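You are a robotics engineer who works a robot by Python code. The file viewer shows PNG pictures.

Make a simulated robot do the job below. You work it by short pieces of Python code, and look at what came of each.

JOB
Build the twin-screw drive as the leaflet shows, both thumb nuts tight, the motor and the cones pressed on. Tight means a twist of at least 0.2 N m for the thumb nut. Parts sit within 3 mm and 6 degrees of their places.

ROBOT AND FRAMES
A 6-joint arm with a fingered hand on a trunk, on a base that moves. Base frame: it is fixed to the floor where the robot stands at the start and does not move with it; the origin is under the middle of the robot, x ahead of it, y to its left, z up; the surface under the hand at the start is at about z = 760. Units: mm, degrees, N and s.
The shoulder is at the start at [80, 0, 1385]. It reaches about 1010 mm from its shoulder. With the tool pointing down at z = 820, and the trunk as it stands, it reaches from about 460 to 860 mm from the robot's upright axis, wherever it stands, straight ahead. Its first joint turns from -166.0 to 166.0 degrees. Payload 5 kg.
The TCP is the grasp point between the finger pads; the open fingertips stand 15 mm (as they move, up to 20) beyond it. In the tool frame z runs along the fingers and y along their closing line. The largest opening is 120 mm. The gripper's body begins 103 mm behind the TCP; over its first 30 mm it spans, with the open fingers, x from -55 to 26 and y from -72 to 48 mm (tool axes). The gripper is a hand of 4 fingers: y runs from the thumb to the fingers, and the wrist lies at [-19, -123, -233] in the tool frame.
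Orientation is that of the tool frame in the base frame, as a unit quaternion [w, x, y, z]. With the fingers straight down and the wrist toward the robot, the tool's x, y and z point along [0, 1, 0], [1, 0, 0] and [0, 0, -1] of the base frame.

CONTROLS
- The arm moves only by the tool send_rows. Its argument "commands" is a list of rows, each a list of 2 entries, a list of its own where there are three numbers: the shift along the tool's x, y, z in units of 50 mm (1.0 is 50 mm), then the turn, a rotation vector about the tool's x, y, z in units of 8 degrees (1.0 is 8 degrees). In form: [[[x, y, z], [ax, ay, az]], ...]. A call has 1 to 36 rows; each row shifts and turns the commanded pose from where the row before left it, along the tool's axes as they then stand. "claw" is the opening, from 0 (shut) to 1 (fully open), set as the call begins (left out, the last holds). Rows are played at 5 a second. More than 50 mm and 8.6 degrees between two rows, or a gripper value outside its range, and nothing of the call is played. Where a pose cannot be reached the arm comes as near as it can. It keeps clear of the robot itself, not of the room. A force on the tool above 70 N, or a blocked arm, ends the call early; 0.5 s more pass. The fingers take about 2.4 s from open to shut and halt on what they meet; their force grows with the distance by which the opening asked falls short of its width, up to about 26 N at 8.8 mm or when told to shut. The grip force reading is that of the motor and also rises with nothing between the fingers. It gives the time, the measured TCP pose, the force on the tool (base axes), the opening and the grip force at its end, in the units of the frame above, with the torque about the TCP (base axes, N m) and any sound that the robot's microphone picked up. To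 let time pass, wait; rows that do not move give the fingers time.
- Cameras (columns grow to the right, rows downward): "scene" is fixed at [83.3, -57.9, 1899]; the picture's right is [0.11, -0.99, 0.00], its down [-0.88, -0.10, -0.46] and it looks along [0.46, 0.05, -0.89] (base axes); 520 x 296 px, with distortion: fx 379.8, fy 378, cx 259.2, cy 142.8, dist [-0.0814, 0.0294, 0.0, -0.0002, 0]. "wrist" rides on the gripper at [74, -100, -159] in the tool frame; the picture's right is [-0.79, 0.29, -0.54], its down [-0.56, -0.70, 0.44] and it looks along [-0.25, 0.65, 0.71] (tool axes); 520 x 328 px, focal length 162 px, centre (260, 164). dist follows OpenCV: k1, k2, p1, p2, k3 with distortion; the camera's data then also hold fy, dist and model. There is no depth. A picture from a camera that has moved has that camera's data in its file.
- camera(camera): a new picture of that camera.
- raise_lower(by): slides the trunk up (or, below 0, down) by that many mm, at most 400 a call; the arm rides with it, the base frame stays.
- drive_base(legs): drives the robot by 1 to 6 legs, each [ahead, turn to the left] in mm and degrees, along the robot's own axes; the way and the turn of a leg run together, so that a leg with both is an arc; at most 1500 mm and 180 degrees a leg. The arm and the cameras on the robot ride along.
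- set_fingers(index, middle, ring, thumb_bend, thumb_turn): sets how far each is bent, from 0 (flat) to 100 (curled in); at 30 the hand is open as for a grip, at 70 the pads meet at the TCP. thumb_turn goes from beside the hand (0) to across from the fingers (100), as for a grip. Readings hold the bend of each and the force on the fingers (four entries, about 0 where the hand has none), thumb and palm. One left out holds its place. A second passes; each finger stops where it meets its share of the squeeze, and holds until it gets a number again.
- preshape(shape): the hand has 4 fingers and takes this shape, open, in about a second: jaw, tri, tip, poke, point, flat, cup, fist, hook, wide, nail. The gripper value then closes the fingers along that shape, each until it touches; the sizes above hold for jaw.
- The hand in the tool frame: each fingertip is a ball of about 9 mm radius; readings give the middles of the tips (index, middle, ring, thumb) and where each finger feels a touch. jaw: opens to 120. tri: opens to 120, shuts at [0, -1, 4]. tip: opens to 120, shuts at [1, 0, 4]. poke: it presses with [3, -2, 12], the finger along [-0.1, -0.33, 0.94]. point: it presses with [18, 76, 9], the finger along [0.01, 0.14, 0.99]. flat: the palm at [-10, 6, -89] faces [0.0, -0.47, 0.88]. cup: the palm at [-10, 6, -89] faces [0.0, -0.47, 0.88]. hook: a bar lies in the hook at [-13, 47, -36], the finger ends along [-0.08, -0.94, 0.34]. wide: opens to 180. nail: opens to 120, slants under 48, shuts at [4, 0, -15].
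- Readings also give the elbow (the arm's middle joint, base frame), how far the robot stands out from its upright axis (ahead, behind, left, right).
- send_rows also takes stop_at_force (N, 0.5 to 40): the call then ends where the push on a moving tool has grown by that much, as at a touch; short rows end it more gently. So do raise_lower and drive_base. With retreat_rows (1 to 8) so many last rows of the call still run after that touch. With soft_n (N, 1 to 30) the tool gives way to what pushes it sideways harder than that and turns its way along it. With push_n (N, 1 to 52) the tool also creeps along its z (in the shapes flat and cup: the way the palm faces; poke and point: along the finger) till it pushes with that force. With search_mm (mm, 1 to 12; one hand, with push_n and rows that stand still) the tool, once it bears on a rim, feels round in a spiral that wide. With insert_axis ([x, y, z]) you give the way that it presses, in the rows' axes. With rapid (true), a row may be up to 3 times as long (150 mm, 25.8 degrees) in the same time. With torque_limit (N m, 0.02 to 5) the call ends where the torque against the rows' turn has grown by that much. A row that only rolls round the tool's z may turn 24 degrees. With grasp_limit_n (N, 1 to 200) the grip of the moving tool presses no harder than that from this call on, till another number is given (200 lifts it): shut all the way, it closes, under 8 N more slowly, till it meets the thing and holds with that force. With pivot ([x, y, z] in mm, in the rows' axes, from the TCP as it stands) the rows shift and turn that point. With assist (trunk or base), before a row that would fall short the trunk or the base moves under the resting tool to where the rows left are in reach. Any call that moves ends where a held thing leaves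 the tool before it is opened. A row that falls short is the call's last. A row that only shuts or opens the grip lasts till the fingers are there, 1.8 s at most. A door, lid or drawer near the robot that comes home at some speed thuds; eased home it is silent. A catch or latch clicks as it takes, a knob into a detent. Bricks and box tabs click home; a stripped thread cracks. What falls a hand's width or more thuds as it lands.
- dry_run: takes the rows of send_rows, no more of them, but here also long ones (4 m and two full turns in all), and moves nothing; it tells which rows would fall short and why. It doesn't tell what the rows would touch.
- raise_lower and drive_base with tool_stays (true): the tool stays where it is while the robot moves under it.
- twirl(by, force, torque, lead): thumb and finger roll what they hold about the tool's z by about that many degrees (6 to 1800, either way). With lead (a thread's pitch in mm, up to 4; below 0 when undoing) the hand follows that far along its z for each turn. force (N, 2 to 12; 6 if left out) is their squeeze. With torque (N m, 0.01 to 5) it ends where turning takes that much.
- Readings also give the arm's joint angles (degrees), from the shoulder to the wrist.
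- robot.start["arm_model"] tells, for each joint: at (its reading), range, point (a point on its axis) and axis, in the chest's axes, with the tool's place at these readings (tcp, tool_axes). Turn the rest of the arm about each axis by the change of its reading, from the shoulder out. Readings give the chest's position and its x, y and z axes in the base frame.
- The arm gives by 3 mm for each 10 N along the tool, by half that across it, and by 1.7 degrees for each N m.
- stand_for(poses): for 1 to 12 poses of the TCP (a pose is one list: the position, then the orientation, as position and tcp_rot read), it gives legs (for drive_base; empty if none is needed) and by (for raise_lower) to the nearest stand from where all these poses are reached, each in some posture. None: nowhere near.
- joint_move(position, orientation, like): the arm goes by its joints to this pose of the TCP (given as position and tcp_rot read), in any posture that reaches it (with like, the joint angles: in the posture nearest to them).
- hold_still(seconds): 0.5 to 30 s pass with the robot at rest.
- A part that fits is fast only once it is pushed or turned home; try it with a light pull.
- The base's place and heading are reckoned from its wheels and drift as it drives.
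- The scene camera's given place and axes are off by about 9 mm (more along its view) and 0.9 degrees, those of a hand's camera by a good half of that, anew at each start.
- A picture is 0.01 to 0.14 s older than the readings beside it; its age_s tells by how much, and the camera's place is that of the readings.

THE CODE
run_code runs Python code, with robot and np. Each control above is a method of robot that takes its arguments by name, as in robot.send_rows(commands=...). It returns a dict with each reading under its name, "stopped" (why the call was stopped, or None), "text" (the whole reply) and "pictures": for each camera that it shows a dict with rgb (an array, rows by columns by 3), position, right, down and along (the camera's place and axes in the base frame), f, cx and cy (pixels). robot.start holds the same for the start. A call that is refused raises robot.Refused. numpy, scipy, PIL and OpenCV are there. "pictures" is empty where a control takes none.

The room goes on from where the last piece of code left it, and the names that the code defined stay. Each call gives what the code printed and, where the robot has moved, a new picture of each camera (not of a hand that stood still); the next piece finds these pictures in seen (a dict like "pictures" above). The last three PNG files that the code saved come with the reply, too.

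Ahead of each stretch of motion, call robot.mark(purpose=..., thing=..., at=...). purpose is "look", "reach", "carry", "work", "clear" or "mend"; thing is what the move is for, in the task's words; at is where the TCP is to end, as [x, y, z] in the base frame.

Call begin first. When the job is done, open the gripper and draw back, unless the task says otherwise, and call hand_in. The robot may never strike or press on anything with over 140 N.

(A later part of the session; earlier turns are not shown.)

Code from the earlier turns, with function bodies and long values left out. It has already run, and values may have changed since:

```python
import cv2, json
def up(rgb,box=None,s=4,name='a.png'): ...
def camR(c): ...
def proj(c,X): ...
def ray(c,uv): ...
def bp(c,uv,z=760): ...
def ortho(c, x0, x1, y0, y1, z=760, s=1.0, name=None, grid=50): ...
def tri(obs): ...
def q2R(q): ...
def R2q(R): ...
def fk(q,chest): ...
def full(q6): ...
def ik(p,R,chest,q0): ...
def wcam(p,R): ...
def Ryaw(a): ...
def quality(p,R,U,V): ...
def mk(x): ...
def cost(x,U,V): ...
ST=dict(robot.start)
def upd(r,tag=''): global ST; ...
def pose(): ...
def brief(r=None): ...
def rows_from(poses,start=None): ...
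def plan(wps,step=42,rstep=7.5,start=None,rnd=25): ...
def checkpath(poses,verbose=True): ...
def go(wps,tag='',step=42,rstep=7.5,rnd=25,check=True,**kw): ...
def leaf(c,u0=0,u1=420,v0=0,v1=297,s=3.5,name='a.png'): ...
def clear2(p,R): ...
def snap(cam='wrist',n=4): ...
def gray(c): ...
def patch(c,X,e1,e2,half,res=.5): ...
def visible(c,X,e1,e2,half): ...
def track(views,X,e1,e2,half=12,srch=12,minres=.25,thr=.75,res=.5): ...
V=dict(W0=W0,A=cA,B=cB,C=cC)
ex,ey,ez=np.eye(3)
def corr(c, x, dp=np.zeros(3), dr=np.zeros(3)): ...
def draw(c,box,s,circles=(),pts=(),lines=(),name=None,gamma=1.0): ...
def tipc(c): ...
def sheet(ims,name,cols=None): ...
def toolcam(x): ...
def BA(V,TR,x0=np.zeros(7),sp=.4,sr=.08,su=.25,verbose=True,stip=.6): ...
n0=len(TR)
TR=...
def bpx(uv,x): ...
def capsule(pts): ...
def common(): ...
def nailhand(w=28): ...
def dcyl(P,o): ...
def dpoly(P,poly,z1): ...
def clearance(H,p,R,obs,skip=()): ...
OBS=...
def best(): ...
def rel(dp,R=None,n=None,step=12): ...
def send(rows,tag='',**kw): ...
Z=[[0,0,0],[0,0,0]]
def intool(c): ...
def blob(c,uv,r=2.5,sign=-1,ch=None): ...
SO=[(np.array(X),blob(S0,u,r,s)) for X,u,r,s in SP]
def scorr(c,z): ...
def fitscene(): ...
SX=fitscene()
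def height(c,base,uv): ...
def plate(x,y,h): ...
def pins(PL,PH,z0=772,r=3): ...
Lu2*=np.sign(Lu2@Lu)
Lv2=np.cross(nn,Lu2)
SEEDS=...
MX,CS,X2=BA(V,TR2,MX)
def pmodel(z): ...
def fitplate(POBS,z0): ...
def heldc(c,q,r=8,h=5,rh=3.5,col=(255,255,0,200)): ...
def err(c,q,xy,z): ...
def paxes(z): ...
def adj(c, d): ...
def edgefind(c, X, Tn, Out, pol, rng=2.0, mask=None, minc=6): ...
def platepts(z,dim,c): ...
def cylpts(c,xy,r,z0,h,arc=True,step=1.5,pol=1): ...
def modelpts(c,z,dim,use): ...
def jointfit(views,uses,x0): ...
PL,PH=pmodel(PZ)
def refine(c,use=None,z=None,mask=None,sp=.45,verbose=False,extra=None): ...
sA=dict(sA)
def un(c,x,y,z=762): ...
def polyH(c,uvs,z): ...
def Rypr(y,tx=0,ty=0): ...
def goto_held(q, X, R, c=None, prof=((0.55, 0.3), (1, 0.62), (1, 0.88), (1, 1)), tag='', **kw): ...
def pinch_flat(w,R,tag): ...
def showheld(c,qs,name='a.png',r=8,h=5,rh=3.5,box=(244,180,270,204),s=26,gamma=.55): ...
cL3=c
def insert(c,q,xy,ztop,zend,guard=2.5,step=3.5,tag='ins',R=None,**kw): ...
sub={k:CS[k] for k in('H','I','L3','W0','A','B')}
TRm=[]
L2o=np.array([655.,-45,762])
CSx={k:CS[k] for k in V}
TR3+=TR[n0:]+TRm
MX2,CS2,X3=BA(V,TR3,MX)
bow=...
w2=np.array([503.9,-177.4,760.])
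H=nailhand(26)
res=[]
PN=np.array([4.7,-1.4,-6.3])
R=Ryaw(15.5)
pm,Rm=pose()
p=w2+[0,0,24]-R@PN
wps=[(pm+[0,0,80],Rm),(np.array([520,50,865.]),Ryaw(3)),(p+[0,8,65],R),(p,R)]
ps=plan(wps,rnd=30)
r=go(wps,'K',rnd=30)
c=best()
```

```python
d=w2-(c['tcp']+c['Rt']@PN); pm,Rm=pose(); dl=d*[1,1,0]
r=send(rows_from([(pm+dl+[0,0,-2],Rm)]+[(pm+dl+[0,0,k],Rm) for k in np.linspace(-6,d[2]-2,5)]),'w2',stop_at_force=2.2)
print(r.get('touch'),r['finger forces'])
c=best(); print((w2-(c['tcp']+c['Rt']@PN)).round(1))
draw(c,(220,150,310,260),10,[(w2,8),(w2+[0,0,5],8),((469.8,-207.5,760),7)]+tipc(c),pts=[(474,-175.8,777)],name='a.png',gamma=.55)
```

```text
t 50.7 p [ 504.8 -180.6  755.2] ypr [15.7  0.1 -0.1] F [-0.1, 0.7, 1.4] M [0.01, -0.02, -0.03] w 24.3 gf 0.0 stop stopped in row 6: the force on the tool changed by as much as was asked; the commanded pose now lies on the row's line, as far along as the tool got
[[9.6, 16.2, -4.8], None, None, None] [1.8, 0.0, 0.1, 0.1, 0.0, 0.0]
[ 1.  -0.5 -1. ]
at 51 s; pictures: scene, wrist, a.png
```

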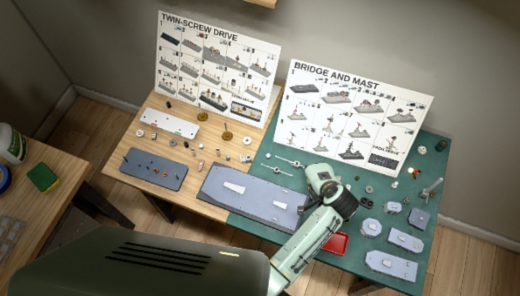

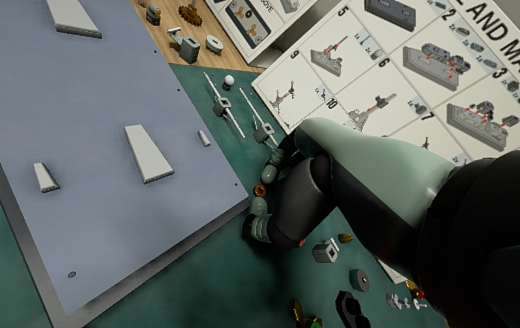

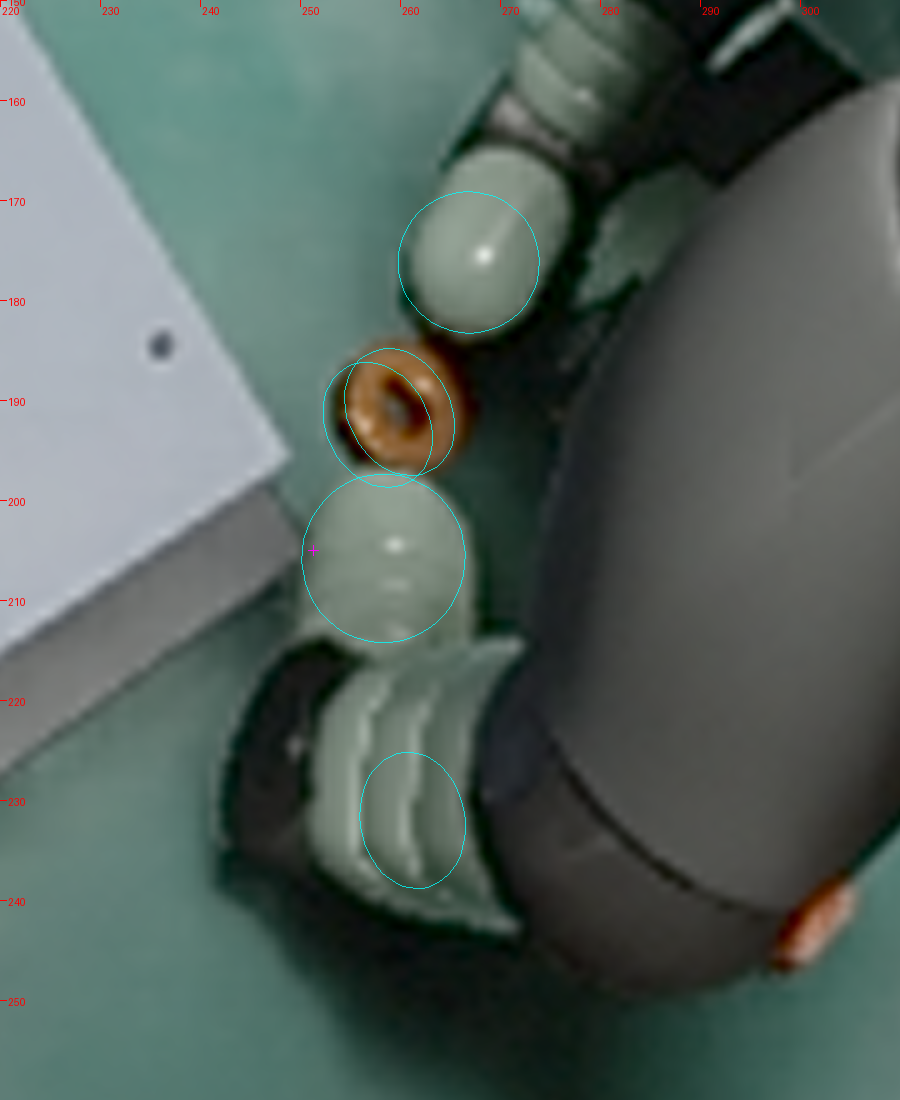

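```python
r=send([Z]*2,'w2',push_n=3)
r=send([Z]*3,'w2',claw=0,grasp_limit_n=5,push_n=3); print(r.get('touch'),r['finger forces'],r['fingertips'])
robot.mark(purpose='carry',thing='washer',at=[*PL['idL'],773])
r=send(rel([0,0,40],n=5),'lift'); print(r.get('touch'),r['finger forces'],r['fingertips'])
c=best(); cL2=c
showheld(c,[(5.0,-2.1,-2.4)])
draw(c,(200,150,310,260),10,[((469.8,-207.5,760),7)],name='b.png',gamma=.55)
for yaw in range(20,45,4): print(yaw,clearance(nailhand(24),np.r_[PL['idL'],776]-Ryaw(yaw)@[5,-2,-2.5],Ryaw(yaw),OBS,skip=['idL'])[:3])
```

```text
t 51.3 p [ 504.9 -180.6  755.1] ypr [15.7  0.1 -0.1] F [-0.2, 0.9, 2.8] M [0.07, -0.03, -0.01] w 24.3 gf 0.0 stop None
t 53.2 p [ 505.1 -181.   754.7] ypr [15.7  0.1 -0.1] F [0.6, 0.1, 4.6] M [0.03, 0.02, -0.01] w 9.3 gf 5.2 stop None
[[5.4, 6.1, -9.9], None, None, [4.5, -10.3, -11.7]] [5.1, 0.1, 0.0, 0.0, 4.6, 0.0] [[4.9, 11.9, -14.3], [-10.5, -4.1, -67.2], [-33.3, -7.6, -75.1], [3.5, -16.8, -17.0]]
t 54.7 p [ 505.4 -182.   791.9] ypr [15.7  0.2 -0.1] F [-0.1, 0.8, -0.8] M [0.02, 0.04, 0.01] w 7.7 gf 5.4 stop None
[[3.9, 4.6, -7.0], None, None, [4.4, -11.1, -8.4]] [4.1, 0.0, 0.0, 0.1, 4.3, 0.1] [[5.2, 11.0, -14.3], [-11.6, -3.3, -67.6], [-33.2, -6.0, -76.2], [2.9, -17.7, -15.9]]
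20 [(0.4, 'pin'), (9.6, 'idR'), (16.5, 'shL')]
24 [(1.9, 'pin'), (8.2, 'idR'), (15.0, 'shL')]
28 [(3.3, 'pin'), (6.8, 'idR'), (13.5, 'shL')]
32 [(4.7, 'pin'), (5.5, 'idR'), (12.0, 'shL')]
36 [(3.9, 'idR'), (6.1, 'pin'), (10.4, 'shL')]
40 [(2.3, 'idR'), (7.5, 'pin'), (8.8, 'shL')]
44 [(0.6, 'idR'), (7.2, 'shL'), (8.9, 'pin')]
at 55 s; pictures: scene, wrist, a.png, b.png
```

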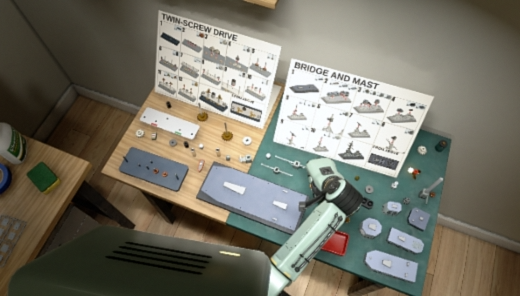

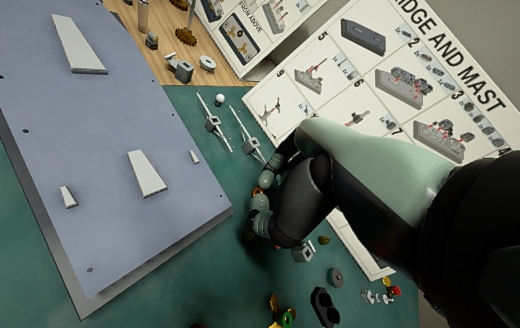

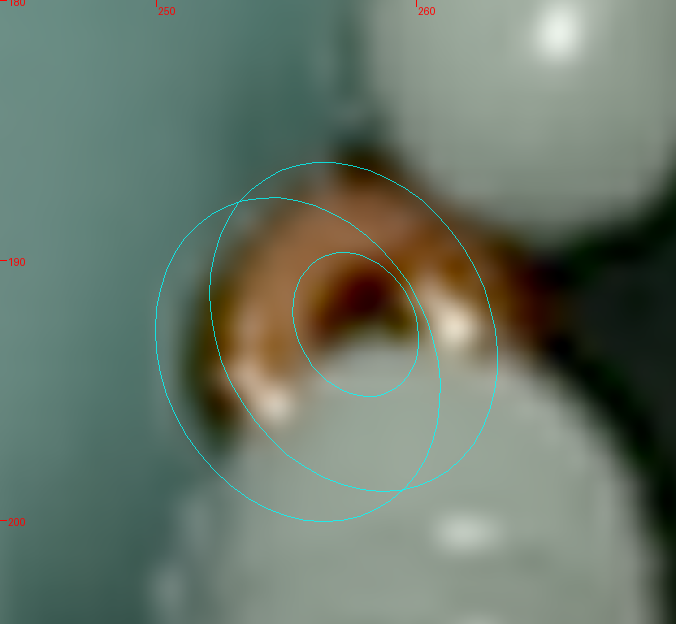

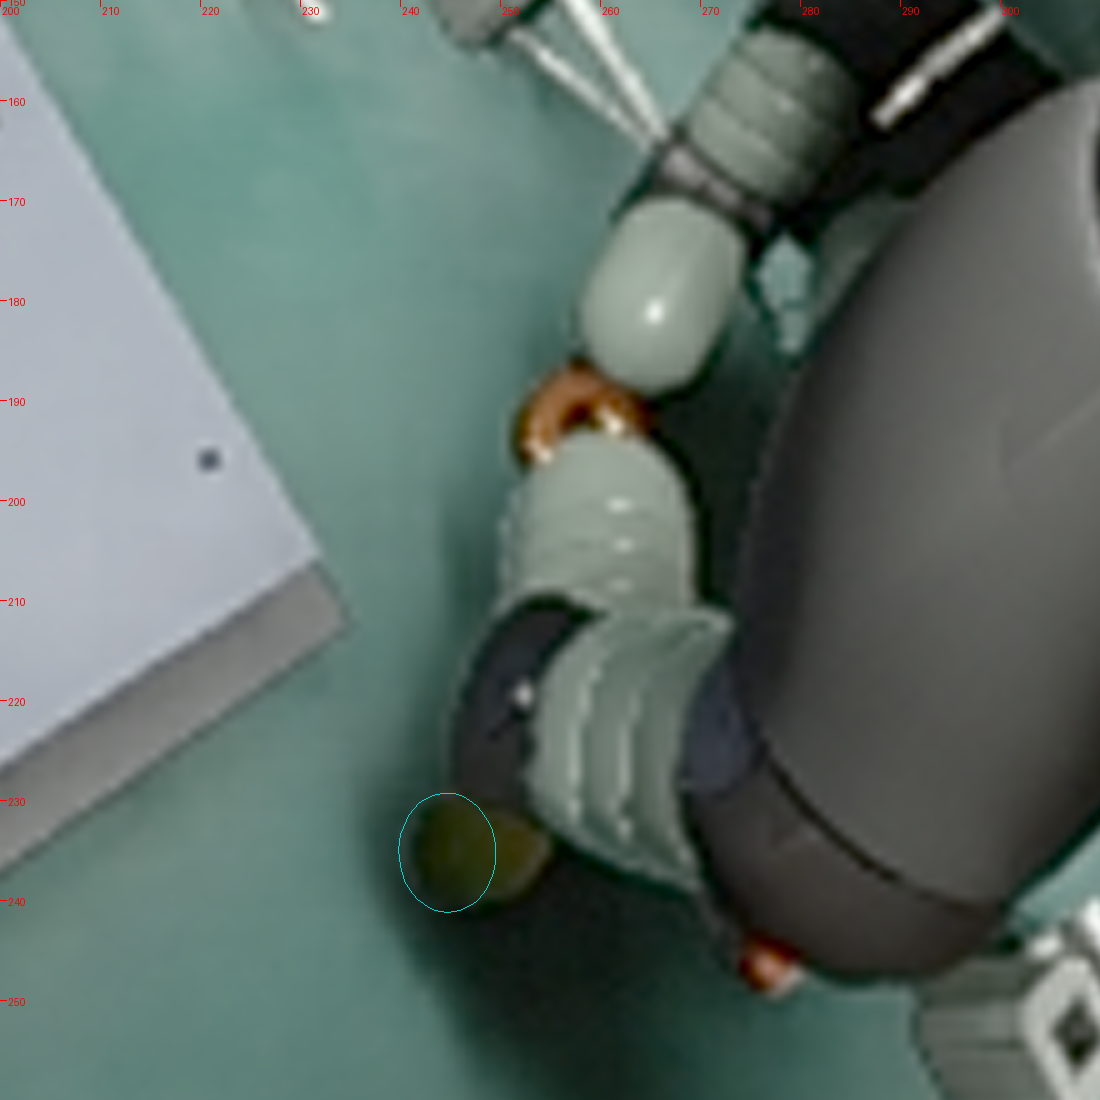

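```python
HELD=np.array([4.2,-2.6,-2.4])
R=Ryaw(33); p=np.r_[PL['idL'],803]-R@HELD; pm,Rm=pose()
wps=[(pm+[5,10,65],Rm),(np.array([525,70,870.]),Ryaw(24)),(p+[0,-15,50],R),(p,R)]
ps=plan(wps,rnd=30); checkpath(ps); print(len(ps),min(clearance(nailhand(20),a,b,OBS,skip=['idL'])[0] for a,b in ps))
r=go(wps,'M',rnd=30); print(r.get('touch'),r['fingertips'])
c=refine(best(),use=['studL','shL','pin']); V['M']=c['raw']; print(err(c,HELD,PL['idL'],796).round(2))
draw(c,(205,135,285,225),11,pins(PL,PH,774.5)+heldc(c,HELD),name='a.png',gamma=.55)
showheld(c,[HELD],'b.png',gamma=.5)
```

```text
ik worst 0.0 end q [-38.   7.   0.  97.  -3. -68.   5.] elbow [153.  55. 986.] min elbow z 976
17 (16.6, 'idR')
t 58.7 p [513.1 344.7 802.4] ypr [32.8 -0.2 -0.1] F [0.0, 0.1, -0.5] M [0.02, 0.0, 0.02] w 7.0 gf 5.3 stop None
[[3.7, 4.5, -7.7], None, None, [3.4, -10.7, -7.1]] [[5.2, 11.0, -14.3], [-11.6, -3.3, -67.6], [-33.2, -6.0, -76.2], [2.9, -17.7, -15.9]]
refine [-0.53  0.51 -0.83 -0.03 -0.01  0.11] 158 med px 0.12
[ 0.94 -0.43 -7.71]
at 59 s; pictures: scene, wrist, a.png, b.png
```

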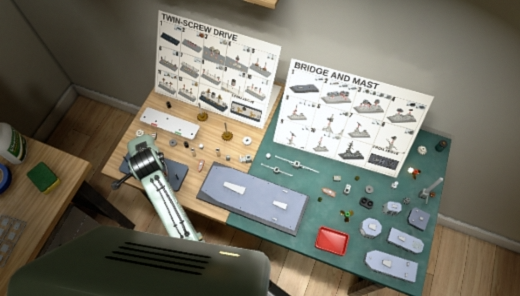

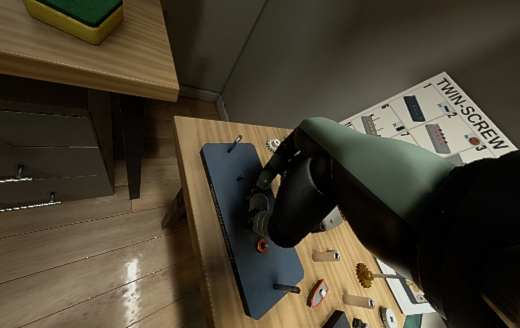

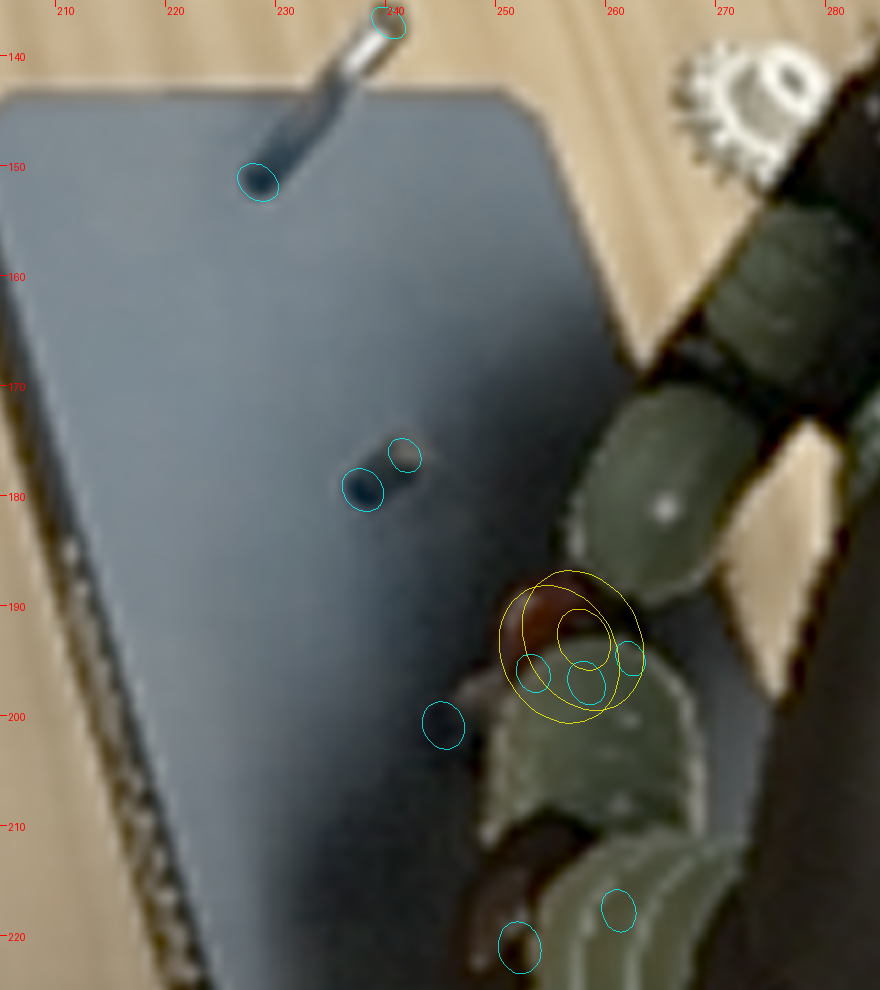

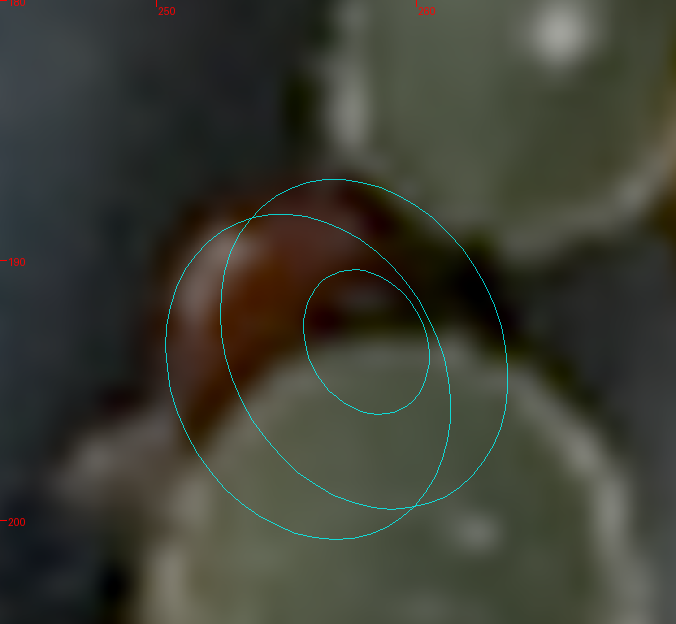

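```python
HELD=np.array([4.7,-2.8,-2.3])
r=insert(c,HELD,PL['idL'],796,775.0)
c=refine(best(),use=['studL','shL']); print(err(c,HELD,PL['idL'],774.5).round(2))
draw(c,(225,165,280,220),18,pins(PL,PH,774.5)+heldc(c,HELD),name='a.png',gamma=.45)
```

```text
offset [ 1.38 -0.74 -7.61]
t 60.1 p [514.5 344.7 795.9] ypr [32.8 -0.2 -0.1] F [-0.6, 0.2, -0.6] M [0.03, -0.02, 0.03] w 7.6 gf 5.1 stop stopped in row 4: the force on the tool changed by as much as was asked; the commanded pose now lies on the row's line, as far along as the tool got
[[4.1, 6.0, -7.8], None, None, [3.7, -11.2, -7.2]] [3.9, 0.0, 0.1, 0.0, 4.2, 0.0]
refine [ 0.8   0.27  0.07  0.04 -0.    0.04] 157 med px 0.1
[ -0.78  -0.07 -23.08]
at 60 s; pictures: scene, wrist, a.png
```

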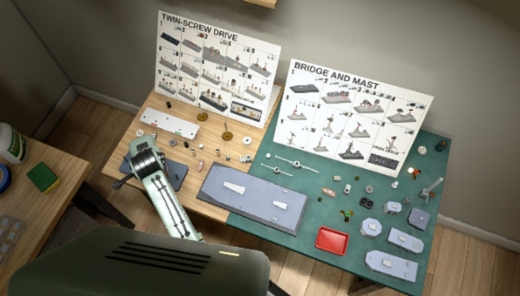

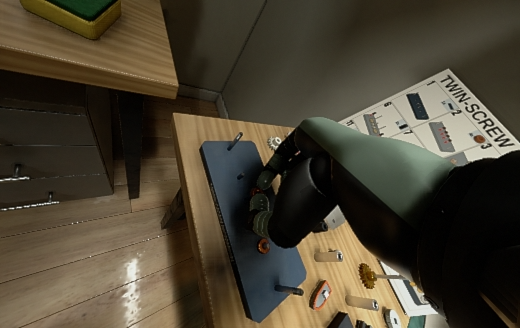

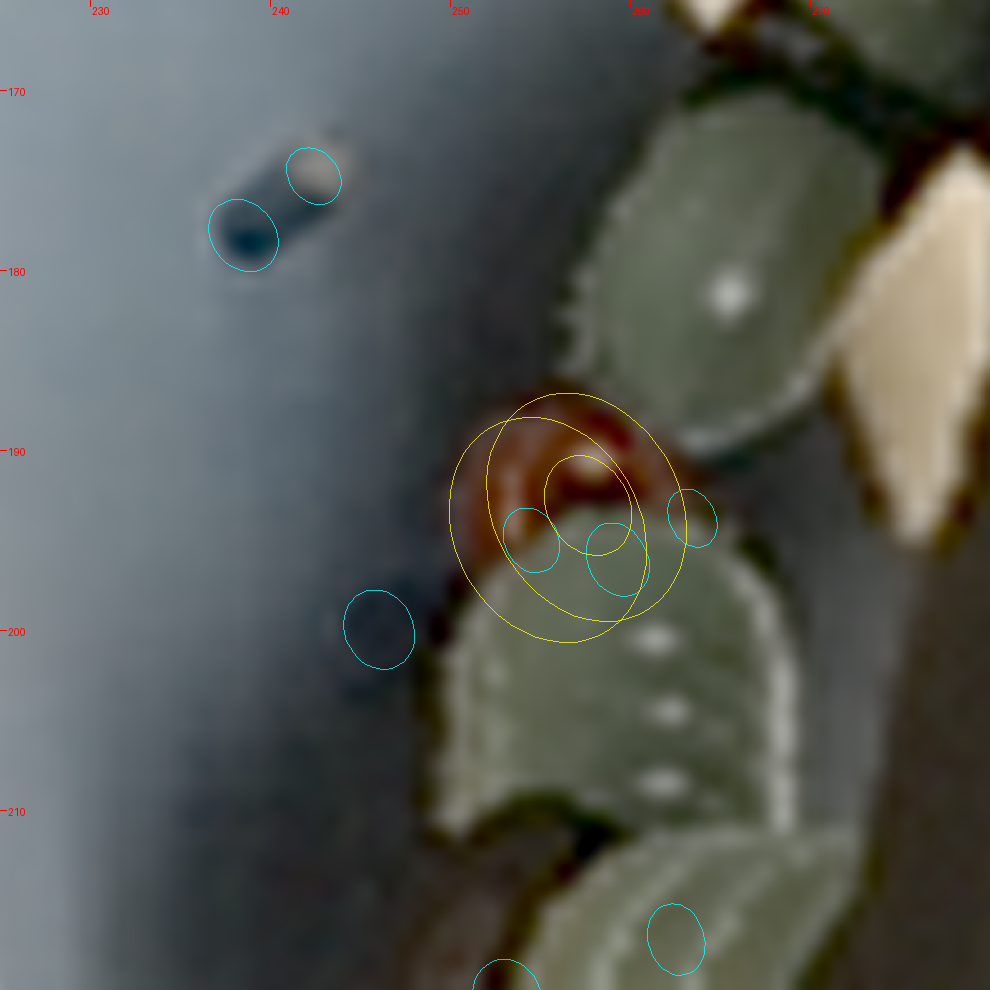

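```python
HELD=np.array([4.7,-2.45,-2.4])
r=insert(c,HELD,PL['idL'],797,775.3)
c=refine(best(),use=['studL','shL']); print(err(c,HELD,PL['idL'],775).round(2))
draw(c,(225,165,280,220),18,pins(PL,PH,774.5)+heldc(c,HELD),name='a.png',gamma=.45)
```

```text
offset [-1.07 -0.26 -0.68]
t 61.4 p [514.6 344.5 793. ] ypr [33.  -0.2 -0. ] F [-1.2, -0.8, 0.3] M [-0.06, 0.0, -0.01] w 7.5 gf 3.2 stop stopped in row 4: the force on the tool changed by as much as was asked; the commanded pose now lies on the row's line, as far along as the tool got
[[5.0, 5.1, -7.2], None, None, [4.7, -10.7, -6.5]] [2.5, 0.0, 0.0, 0.1, 3.4, 0.0]
refine [ 0.52 -1.05  0.62 -0.05  0.    0.09] 157 med px 0.09
[ -0.99   0.74 -21.56]
at 61 s; pictures: scene, wrist, a.png
```

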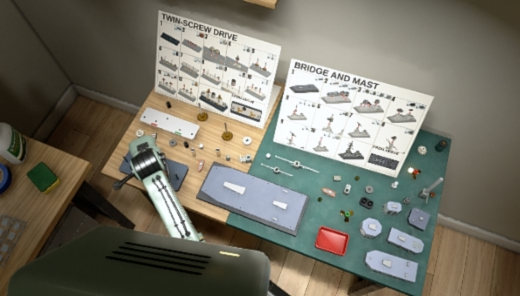

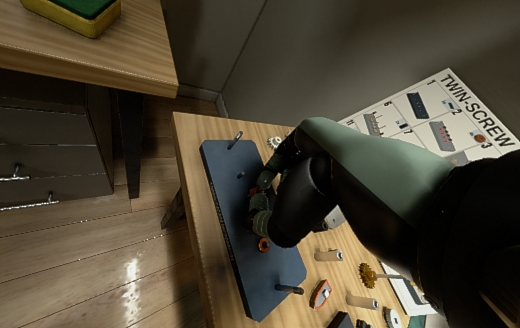

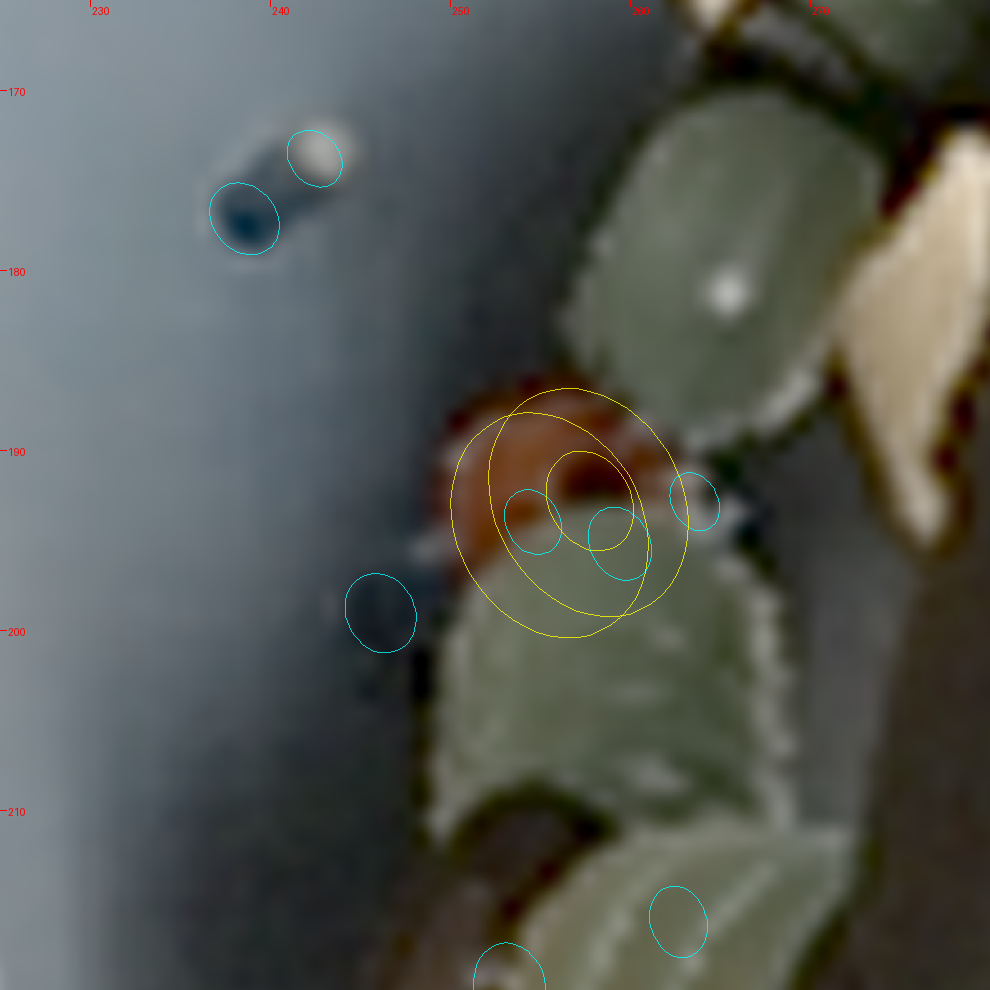

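```python
c2=refine(corr(snap(n=8),MX),use=['studL','shL'])
pt=c2['Rt'].T@(np.r_[PL['idL'],797]-c2['tcp']); print('pin top in tool',pt.round(2))
showheld(c2,[(4.7,-2.45,-2.4),(pt[0],pt[1],-2.4)],gamma=.55)
print(ST['text'])
```

```text
refine [ 0.51 -1.05  0.62 -0.06  0.    0.09] 157 med px 0.1
pin top in tool [ 5.86 -2.88 -2.84]
time: 61.4
position: [514.6, 344.5, 793.0]
tcp_rot: [0.001, 0.477, 0.879, 0.001]
ft_force: [-1.2, -0.8, 0.3]
moment: [-0.06, 0.0, -0.01]
grip_width: 7.5
finger_force: 3.2
shape: nail
bend: [75.0, 98.0, 99.0, 48.0, 100.0]
finger forces: [2.5, 0.0, 0.0, 0.1, 3.4, 0.0]
fingertips: [[5.2, 11.0, -14.3], [-11.0, -3.9, -64.0], [-33.5, -7.2, -73.6], [2.9, -17.7, -15.9]]
touch: [[5.0, 5.1, -7.2], -, -, [4.7, -10.7, -6.5]]
joint angles: [-37.4, 7.2, 0.0, 96.2, -3.0, -66.4, 4.8]
elbow: [151.1, 55.5, 984.7]
joints allow a turn about the tool's z of: [150.0, -140.0]
trunk travel left (down, up): [-664.0, 176.0]
robot x, y, heading: [-0.8, 0.2, -0.1]
stands out: [580.0, 296.0, 392.0, 338.0]
chest position: [0.2, -0.1, 1384.3]
chest axes: [[1.0, 0.0, 0.0001], [0.0, 1.0, 0.0], [-0.0001, 0.0, 1.0]]
stopped in row 4: the force on the tool changed by as much as was asked; the commanded pose now lies on the row's line, as far along as the tool got
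at 61 s; pictures: a.png
```

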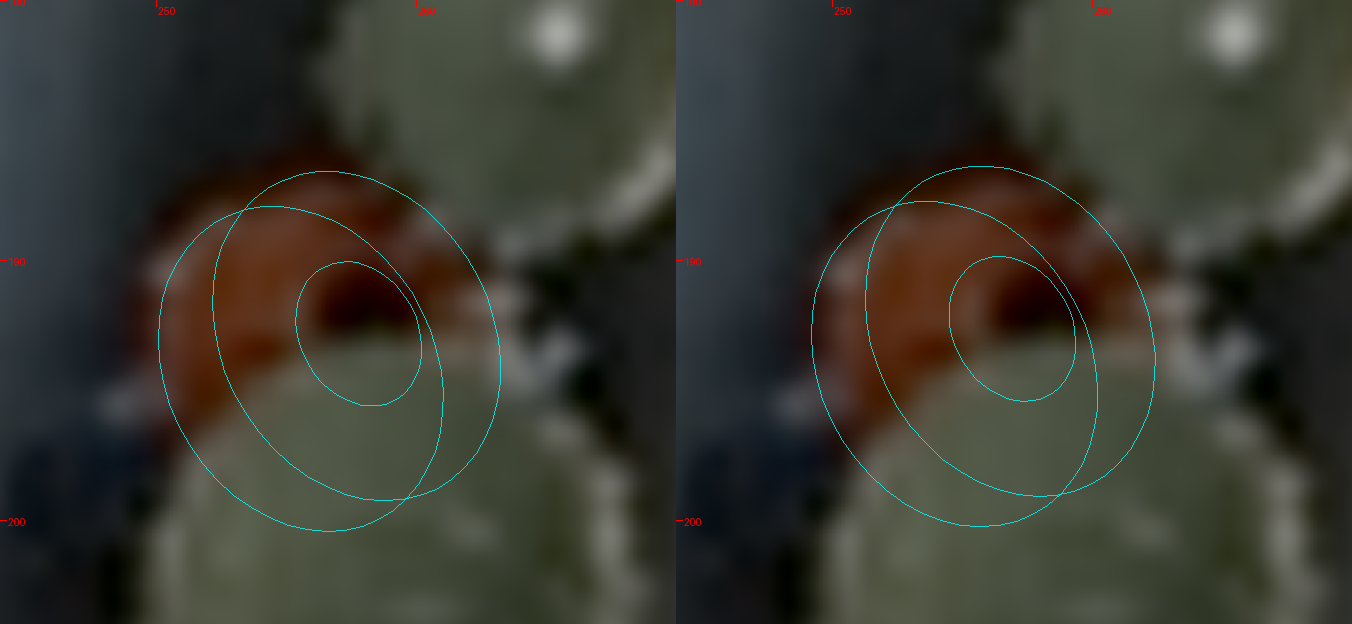

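```python
d=err(c2,HELD,PL['idL'],797); d[2]=0.2
r=send(rel(d*1.1,n=1)+[Z],'nudge'); print(r.get('touch'),r['finger forces'])
c2=refine(best(),use=['studL','shL'])
pt=c2['Rt'].T@(np.r_[PL['idL'],797]-c2['tcp']); print('pin top in tool',pt.round(2))
showheld(c2,[(4.7,-2.45,-2.4),(pt[0],pt[1],-2.4)],gamma=.55)
```

```text
t 61.9 p [513.8 345.  793.8] ypr [32.7 -0.2 -0.1] F [0.4, -0.4, 0.3] M [0.01, 0.0, 0.02] w 7.5 gf 2.9 stop None
[[3.4, 4.3, -7.4], None, None, [5.0, -10.4, -6.8]] [2.5, 0.0, 0.0, 0.0, 2.8, 0.0]
refine [ 0.22 -0.58 -0.08 -0.04  0.    0.05] 158 med px 0.08
pin top in tool [ 4.88 -2.57 -3.07]
at 62 s; pictures: scene, wrist, a.png
```

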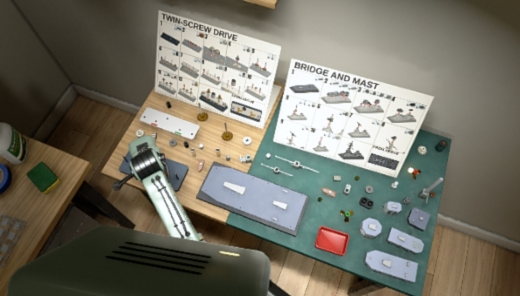

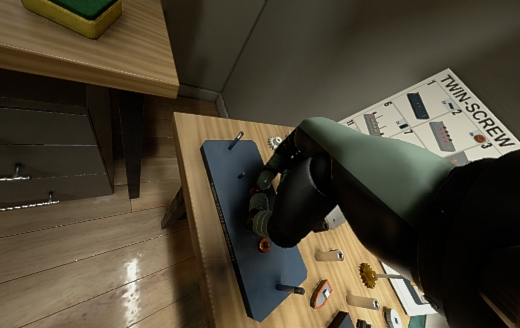

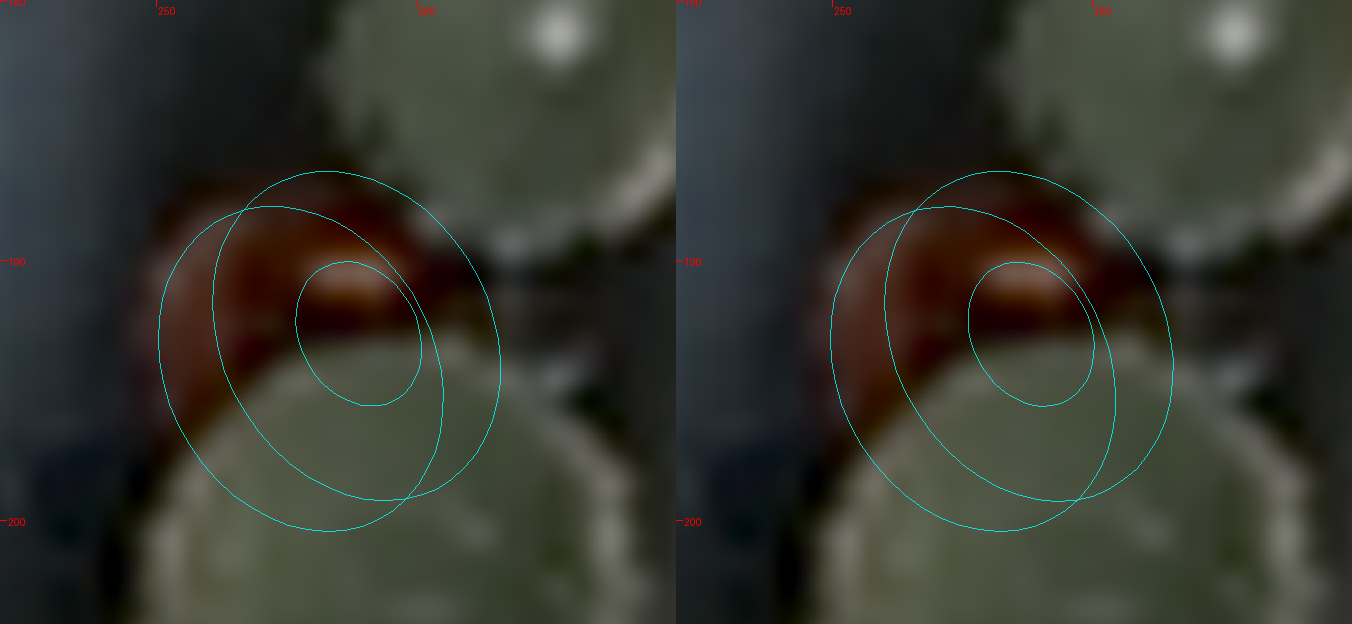

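```python
r=send(rel([0,0,-20.5],n=7),'ins',stop_at_force=3); print(r.get('touch'),r['finger forces'])
c=refine(best(),use=['studL','shL']); print(err(c,HELD,PL['idL'],775).round(2))
draw(c,(225,165,280,220),18,pins(PL,PH,774.5)+heldc(c,HELD),name='a.png',gamma=.45)
```

```text
t 63.7 p [513.1 344.9 774.5] ypr [32.7 -0.1 -0.1] F [0.8, -1.5, 0.8] M [0.0, -0.02, 0.01] w 7.5 gf 3.0 stop None
[[3.6, 4.3, -7.2], None, None, [2.9, -9.9, -6.8]] [2.5, 0.1, 0.0, 0.0, 3.5, 0.0]
refine [ 0.42 -0.52  0.34 -0.03  0.01 -0.02] 155 med px 0.11
[ 0.25 -0.38 -1.78]
at 64 s; pictures: scene, wrist, a.png
```

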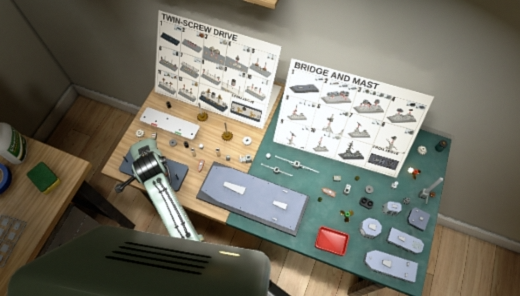

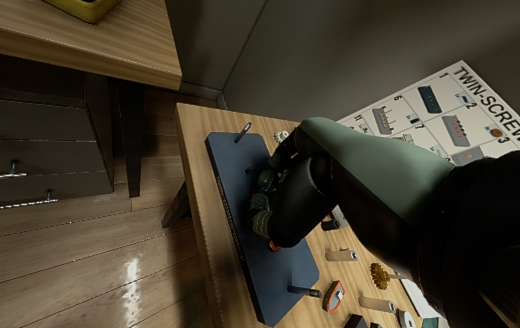

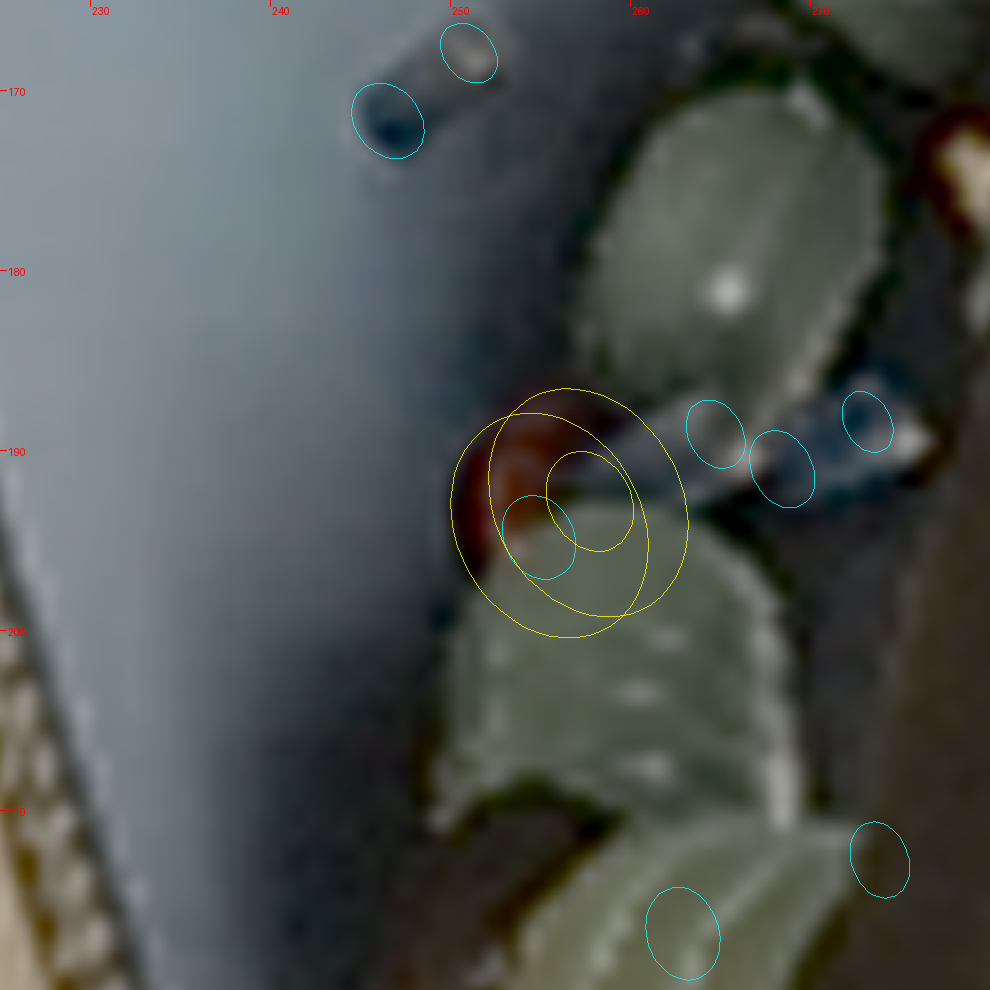

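```python
CS.update({k:corr(V[k],MX) for k in('K','M')})
# add mat points to the scene calibration
SO+=[(np.array([503.9,-177.4,763]),np.array([310.57,188.88])),(np.array([441.4,-237.9,763]),np.array([329.11,209.52])),(np.array([519.5,-362.9,772.3]),blob(sA,(369.3,189.1),1.5,-1)),(np.array([505.5,-290.6,780.5]),blob(sA,(347.3,190.5),1.5,-1))]
SX=fitscene(); SA=scorr(sA,SX)
sheet([draw(SA,(395,130,460,215),11),draw(CS['W0'],(290,230,365,328),9.5)],'a.png')
sheet([draw(CS['A'],(340,235,430,328),9),draw(CS['L3'],(290,85,400,140),8)],'b.png')
sheet([draw(CS['H'],(265,85,360,150),9),draw(CS['K'],(360,260,470,328),8)],'c.png')
print(bp(SA,(432.4,194.4),763))
```

```text
[-9.33  3.27  1.5  -0.37  0.42  0.09] [[-0.1, 0.0], [0.1, 0.1], [0.0, 0.1], [-0.0, -0.1], [0.0, 0.1], [0.1, -0.5], [-0.1, -0.2], [0.2, 0.3], [0.1, 0.1], [-0.4, -0.6], [-0.1, 0.0], [-0.3, 0.2], [0.2, -0.0], [0.2, -0.0]]
[ 526.69031035 -569.61005517  763.        ]
at 64 s; pictures: a.png, b.png, c.png
```

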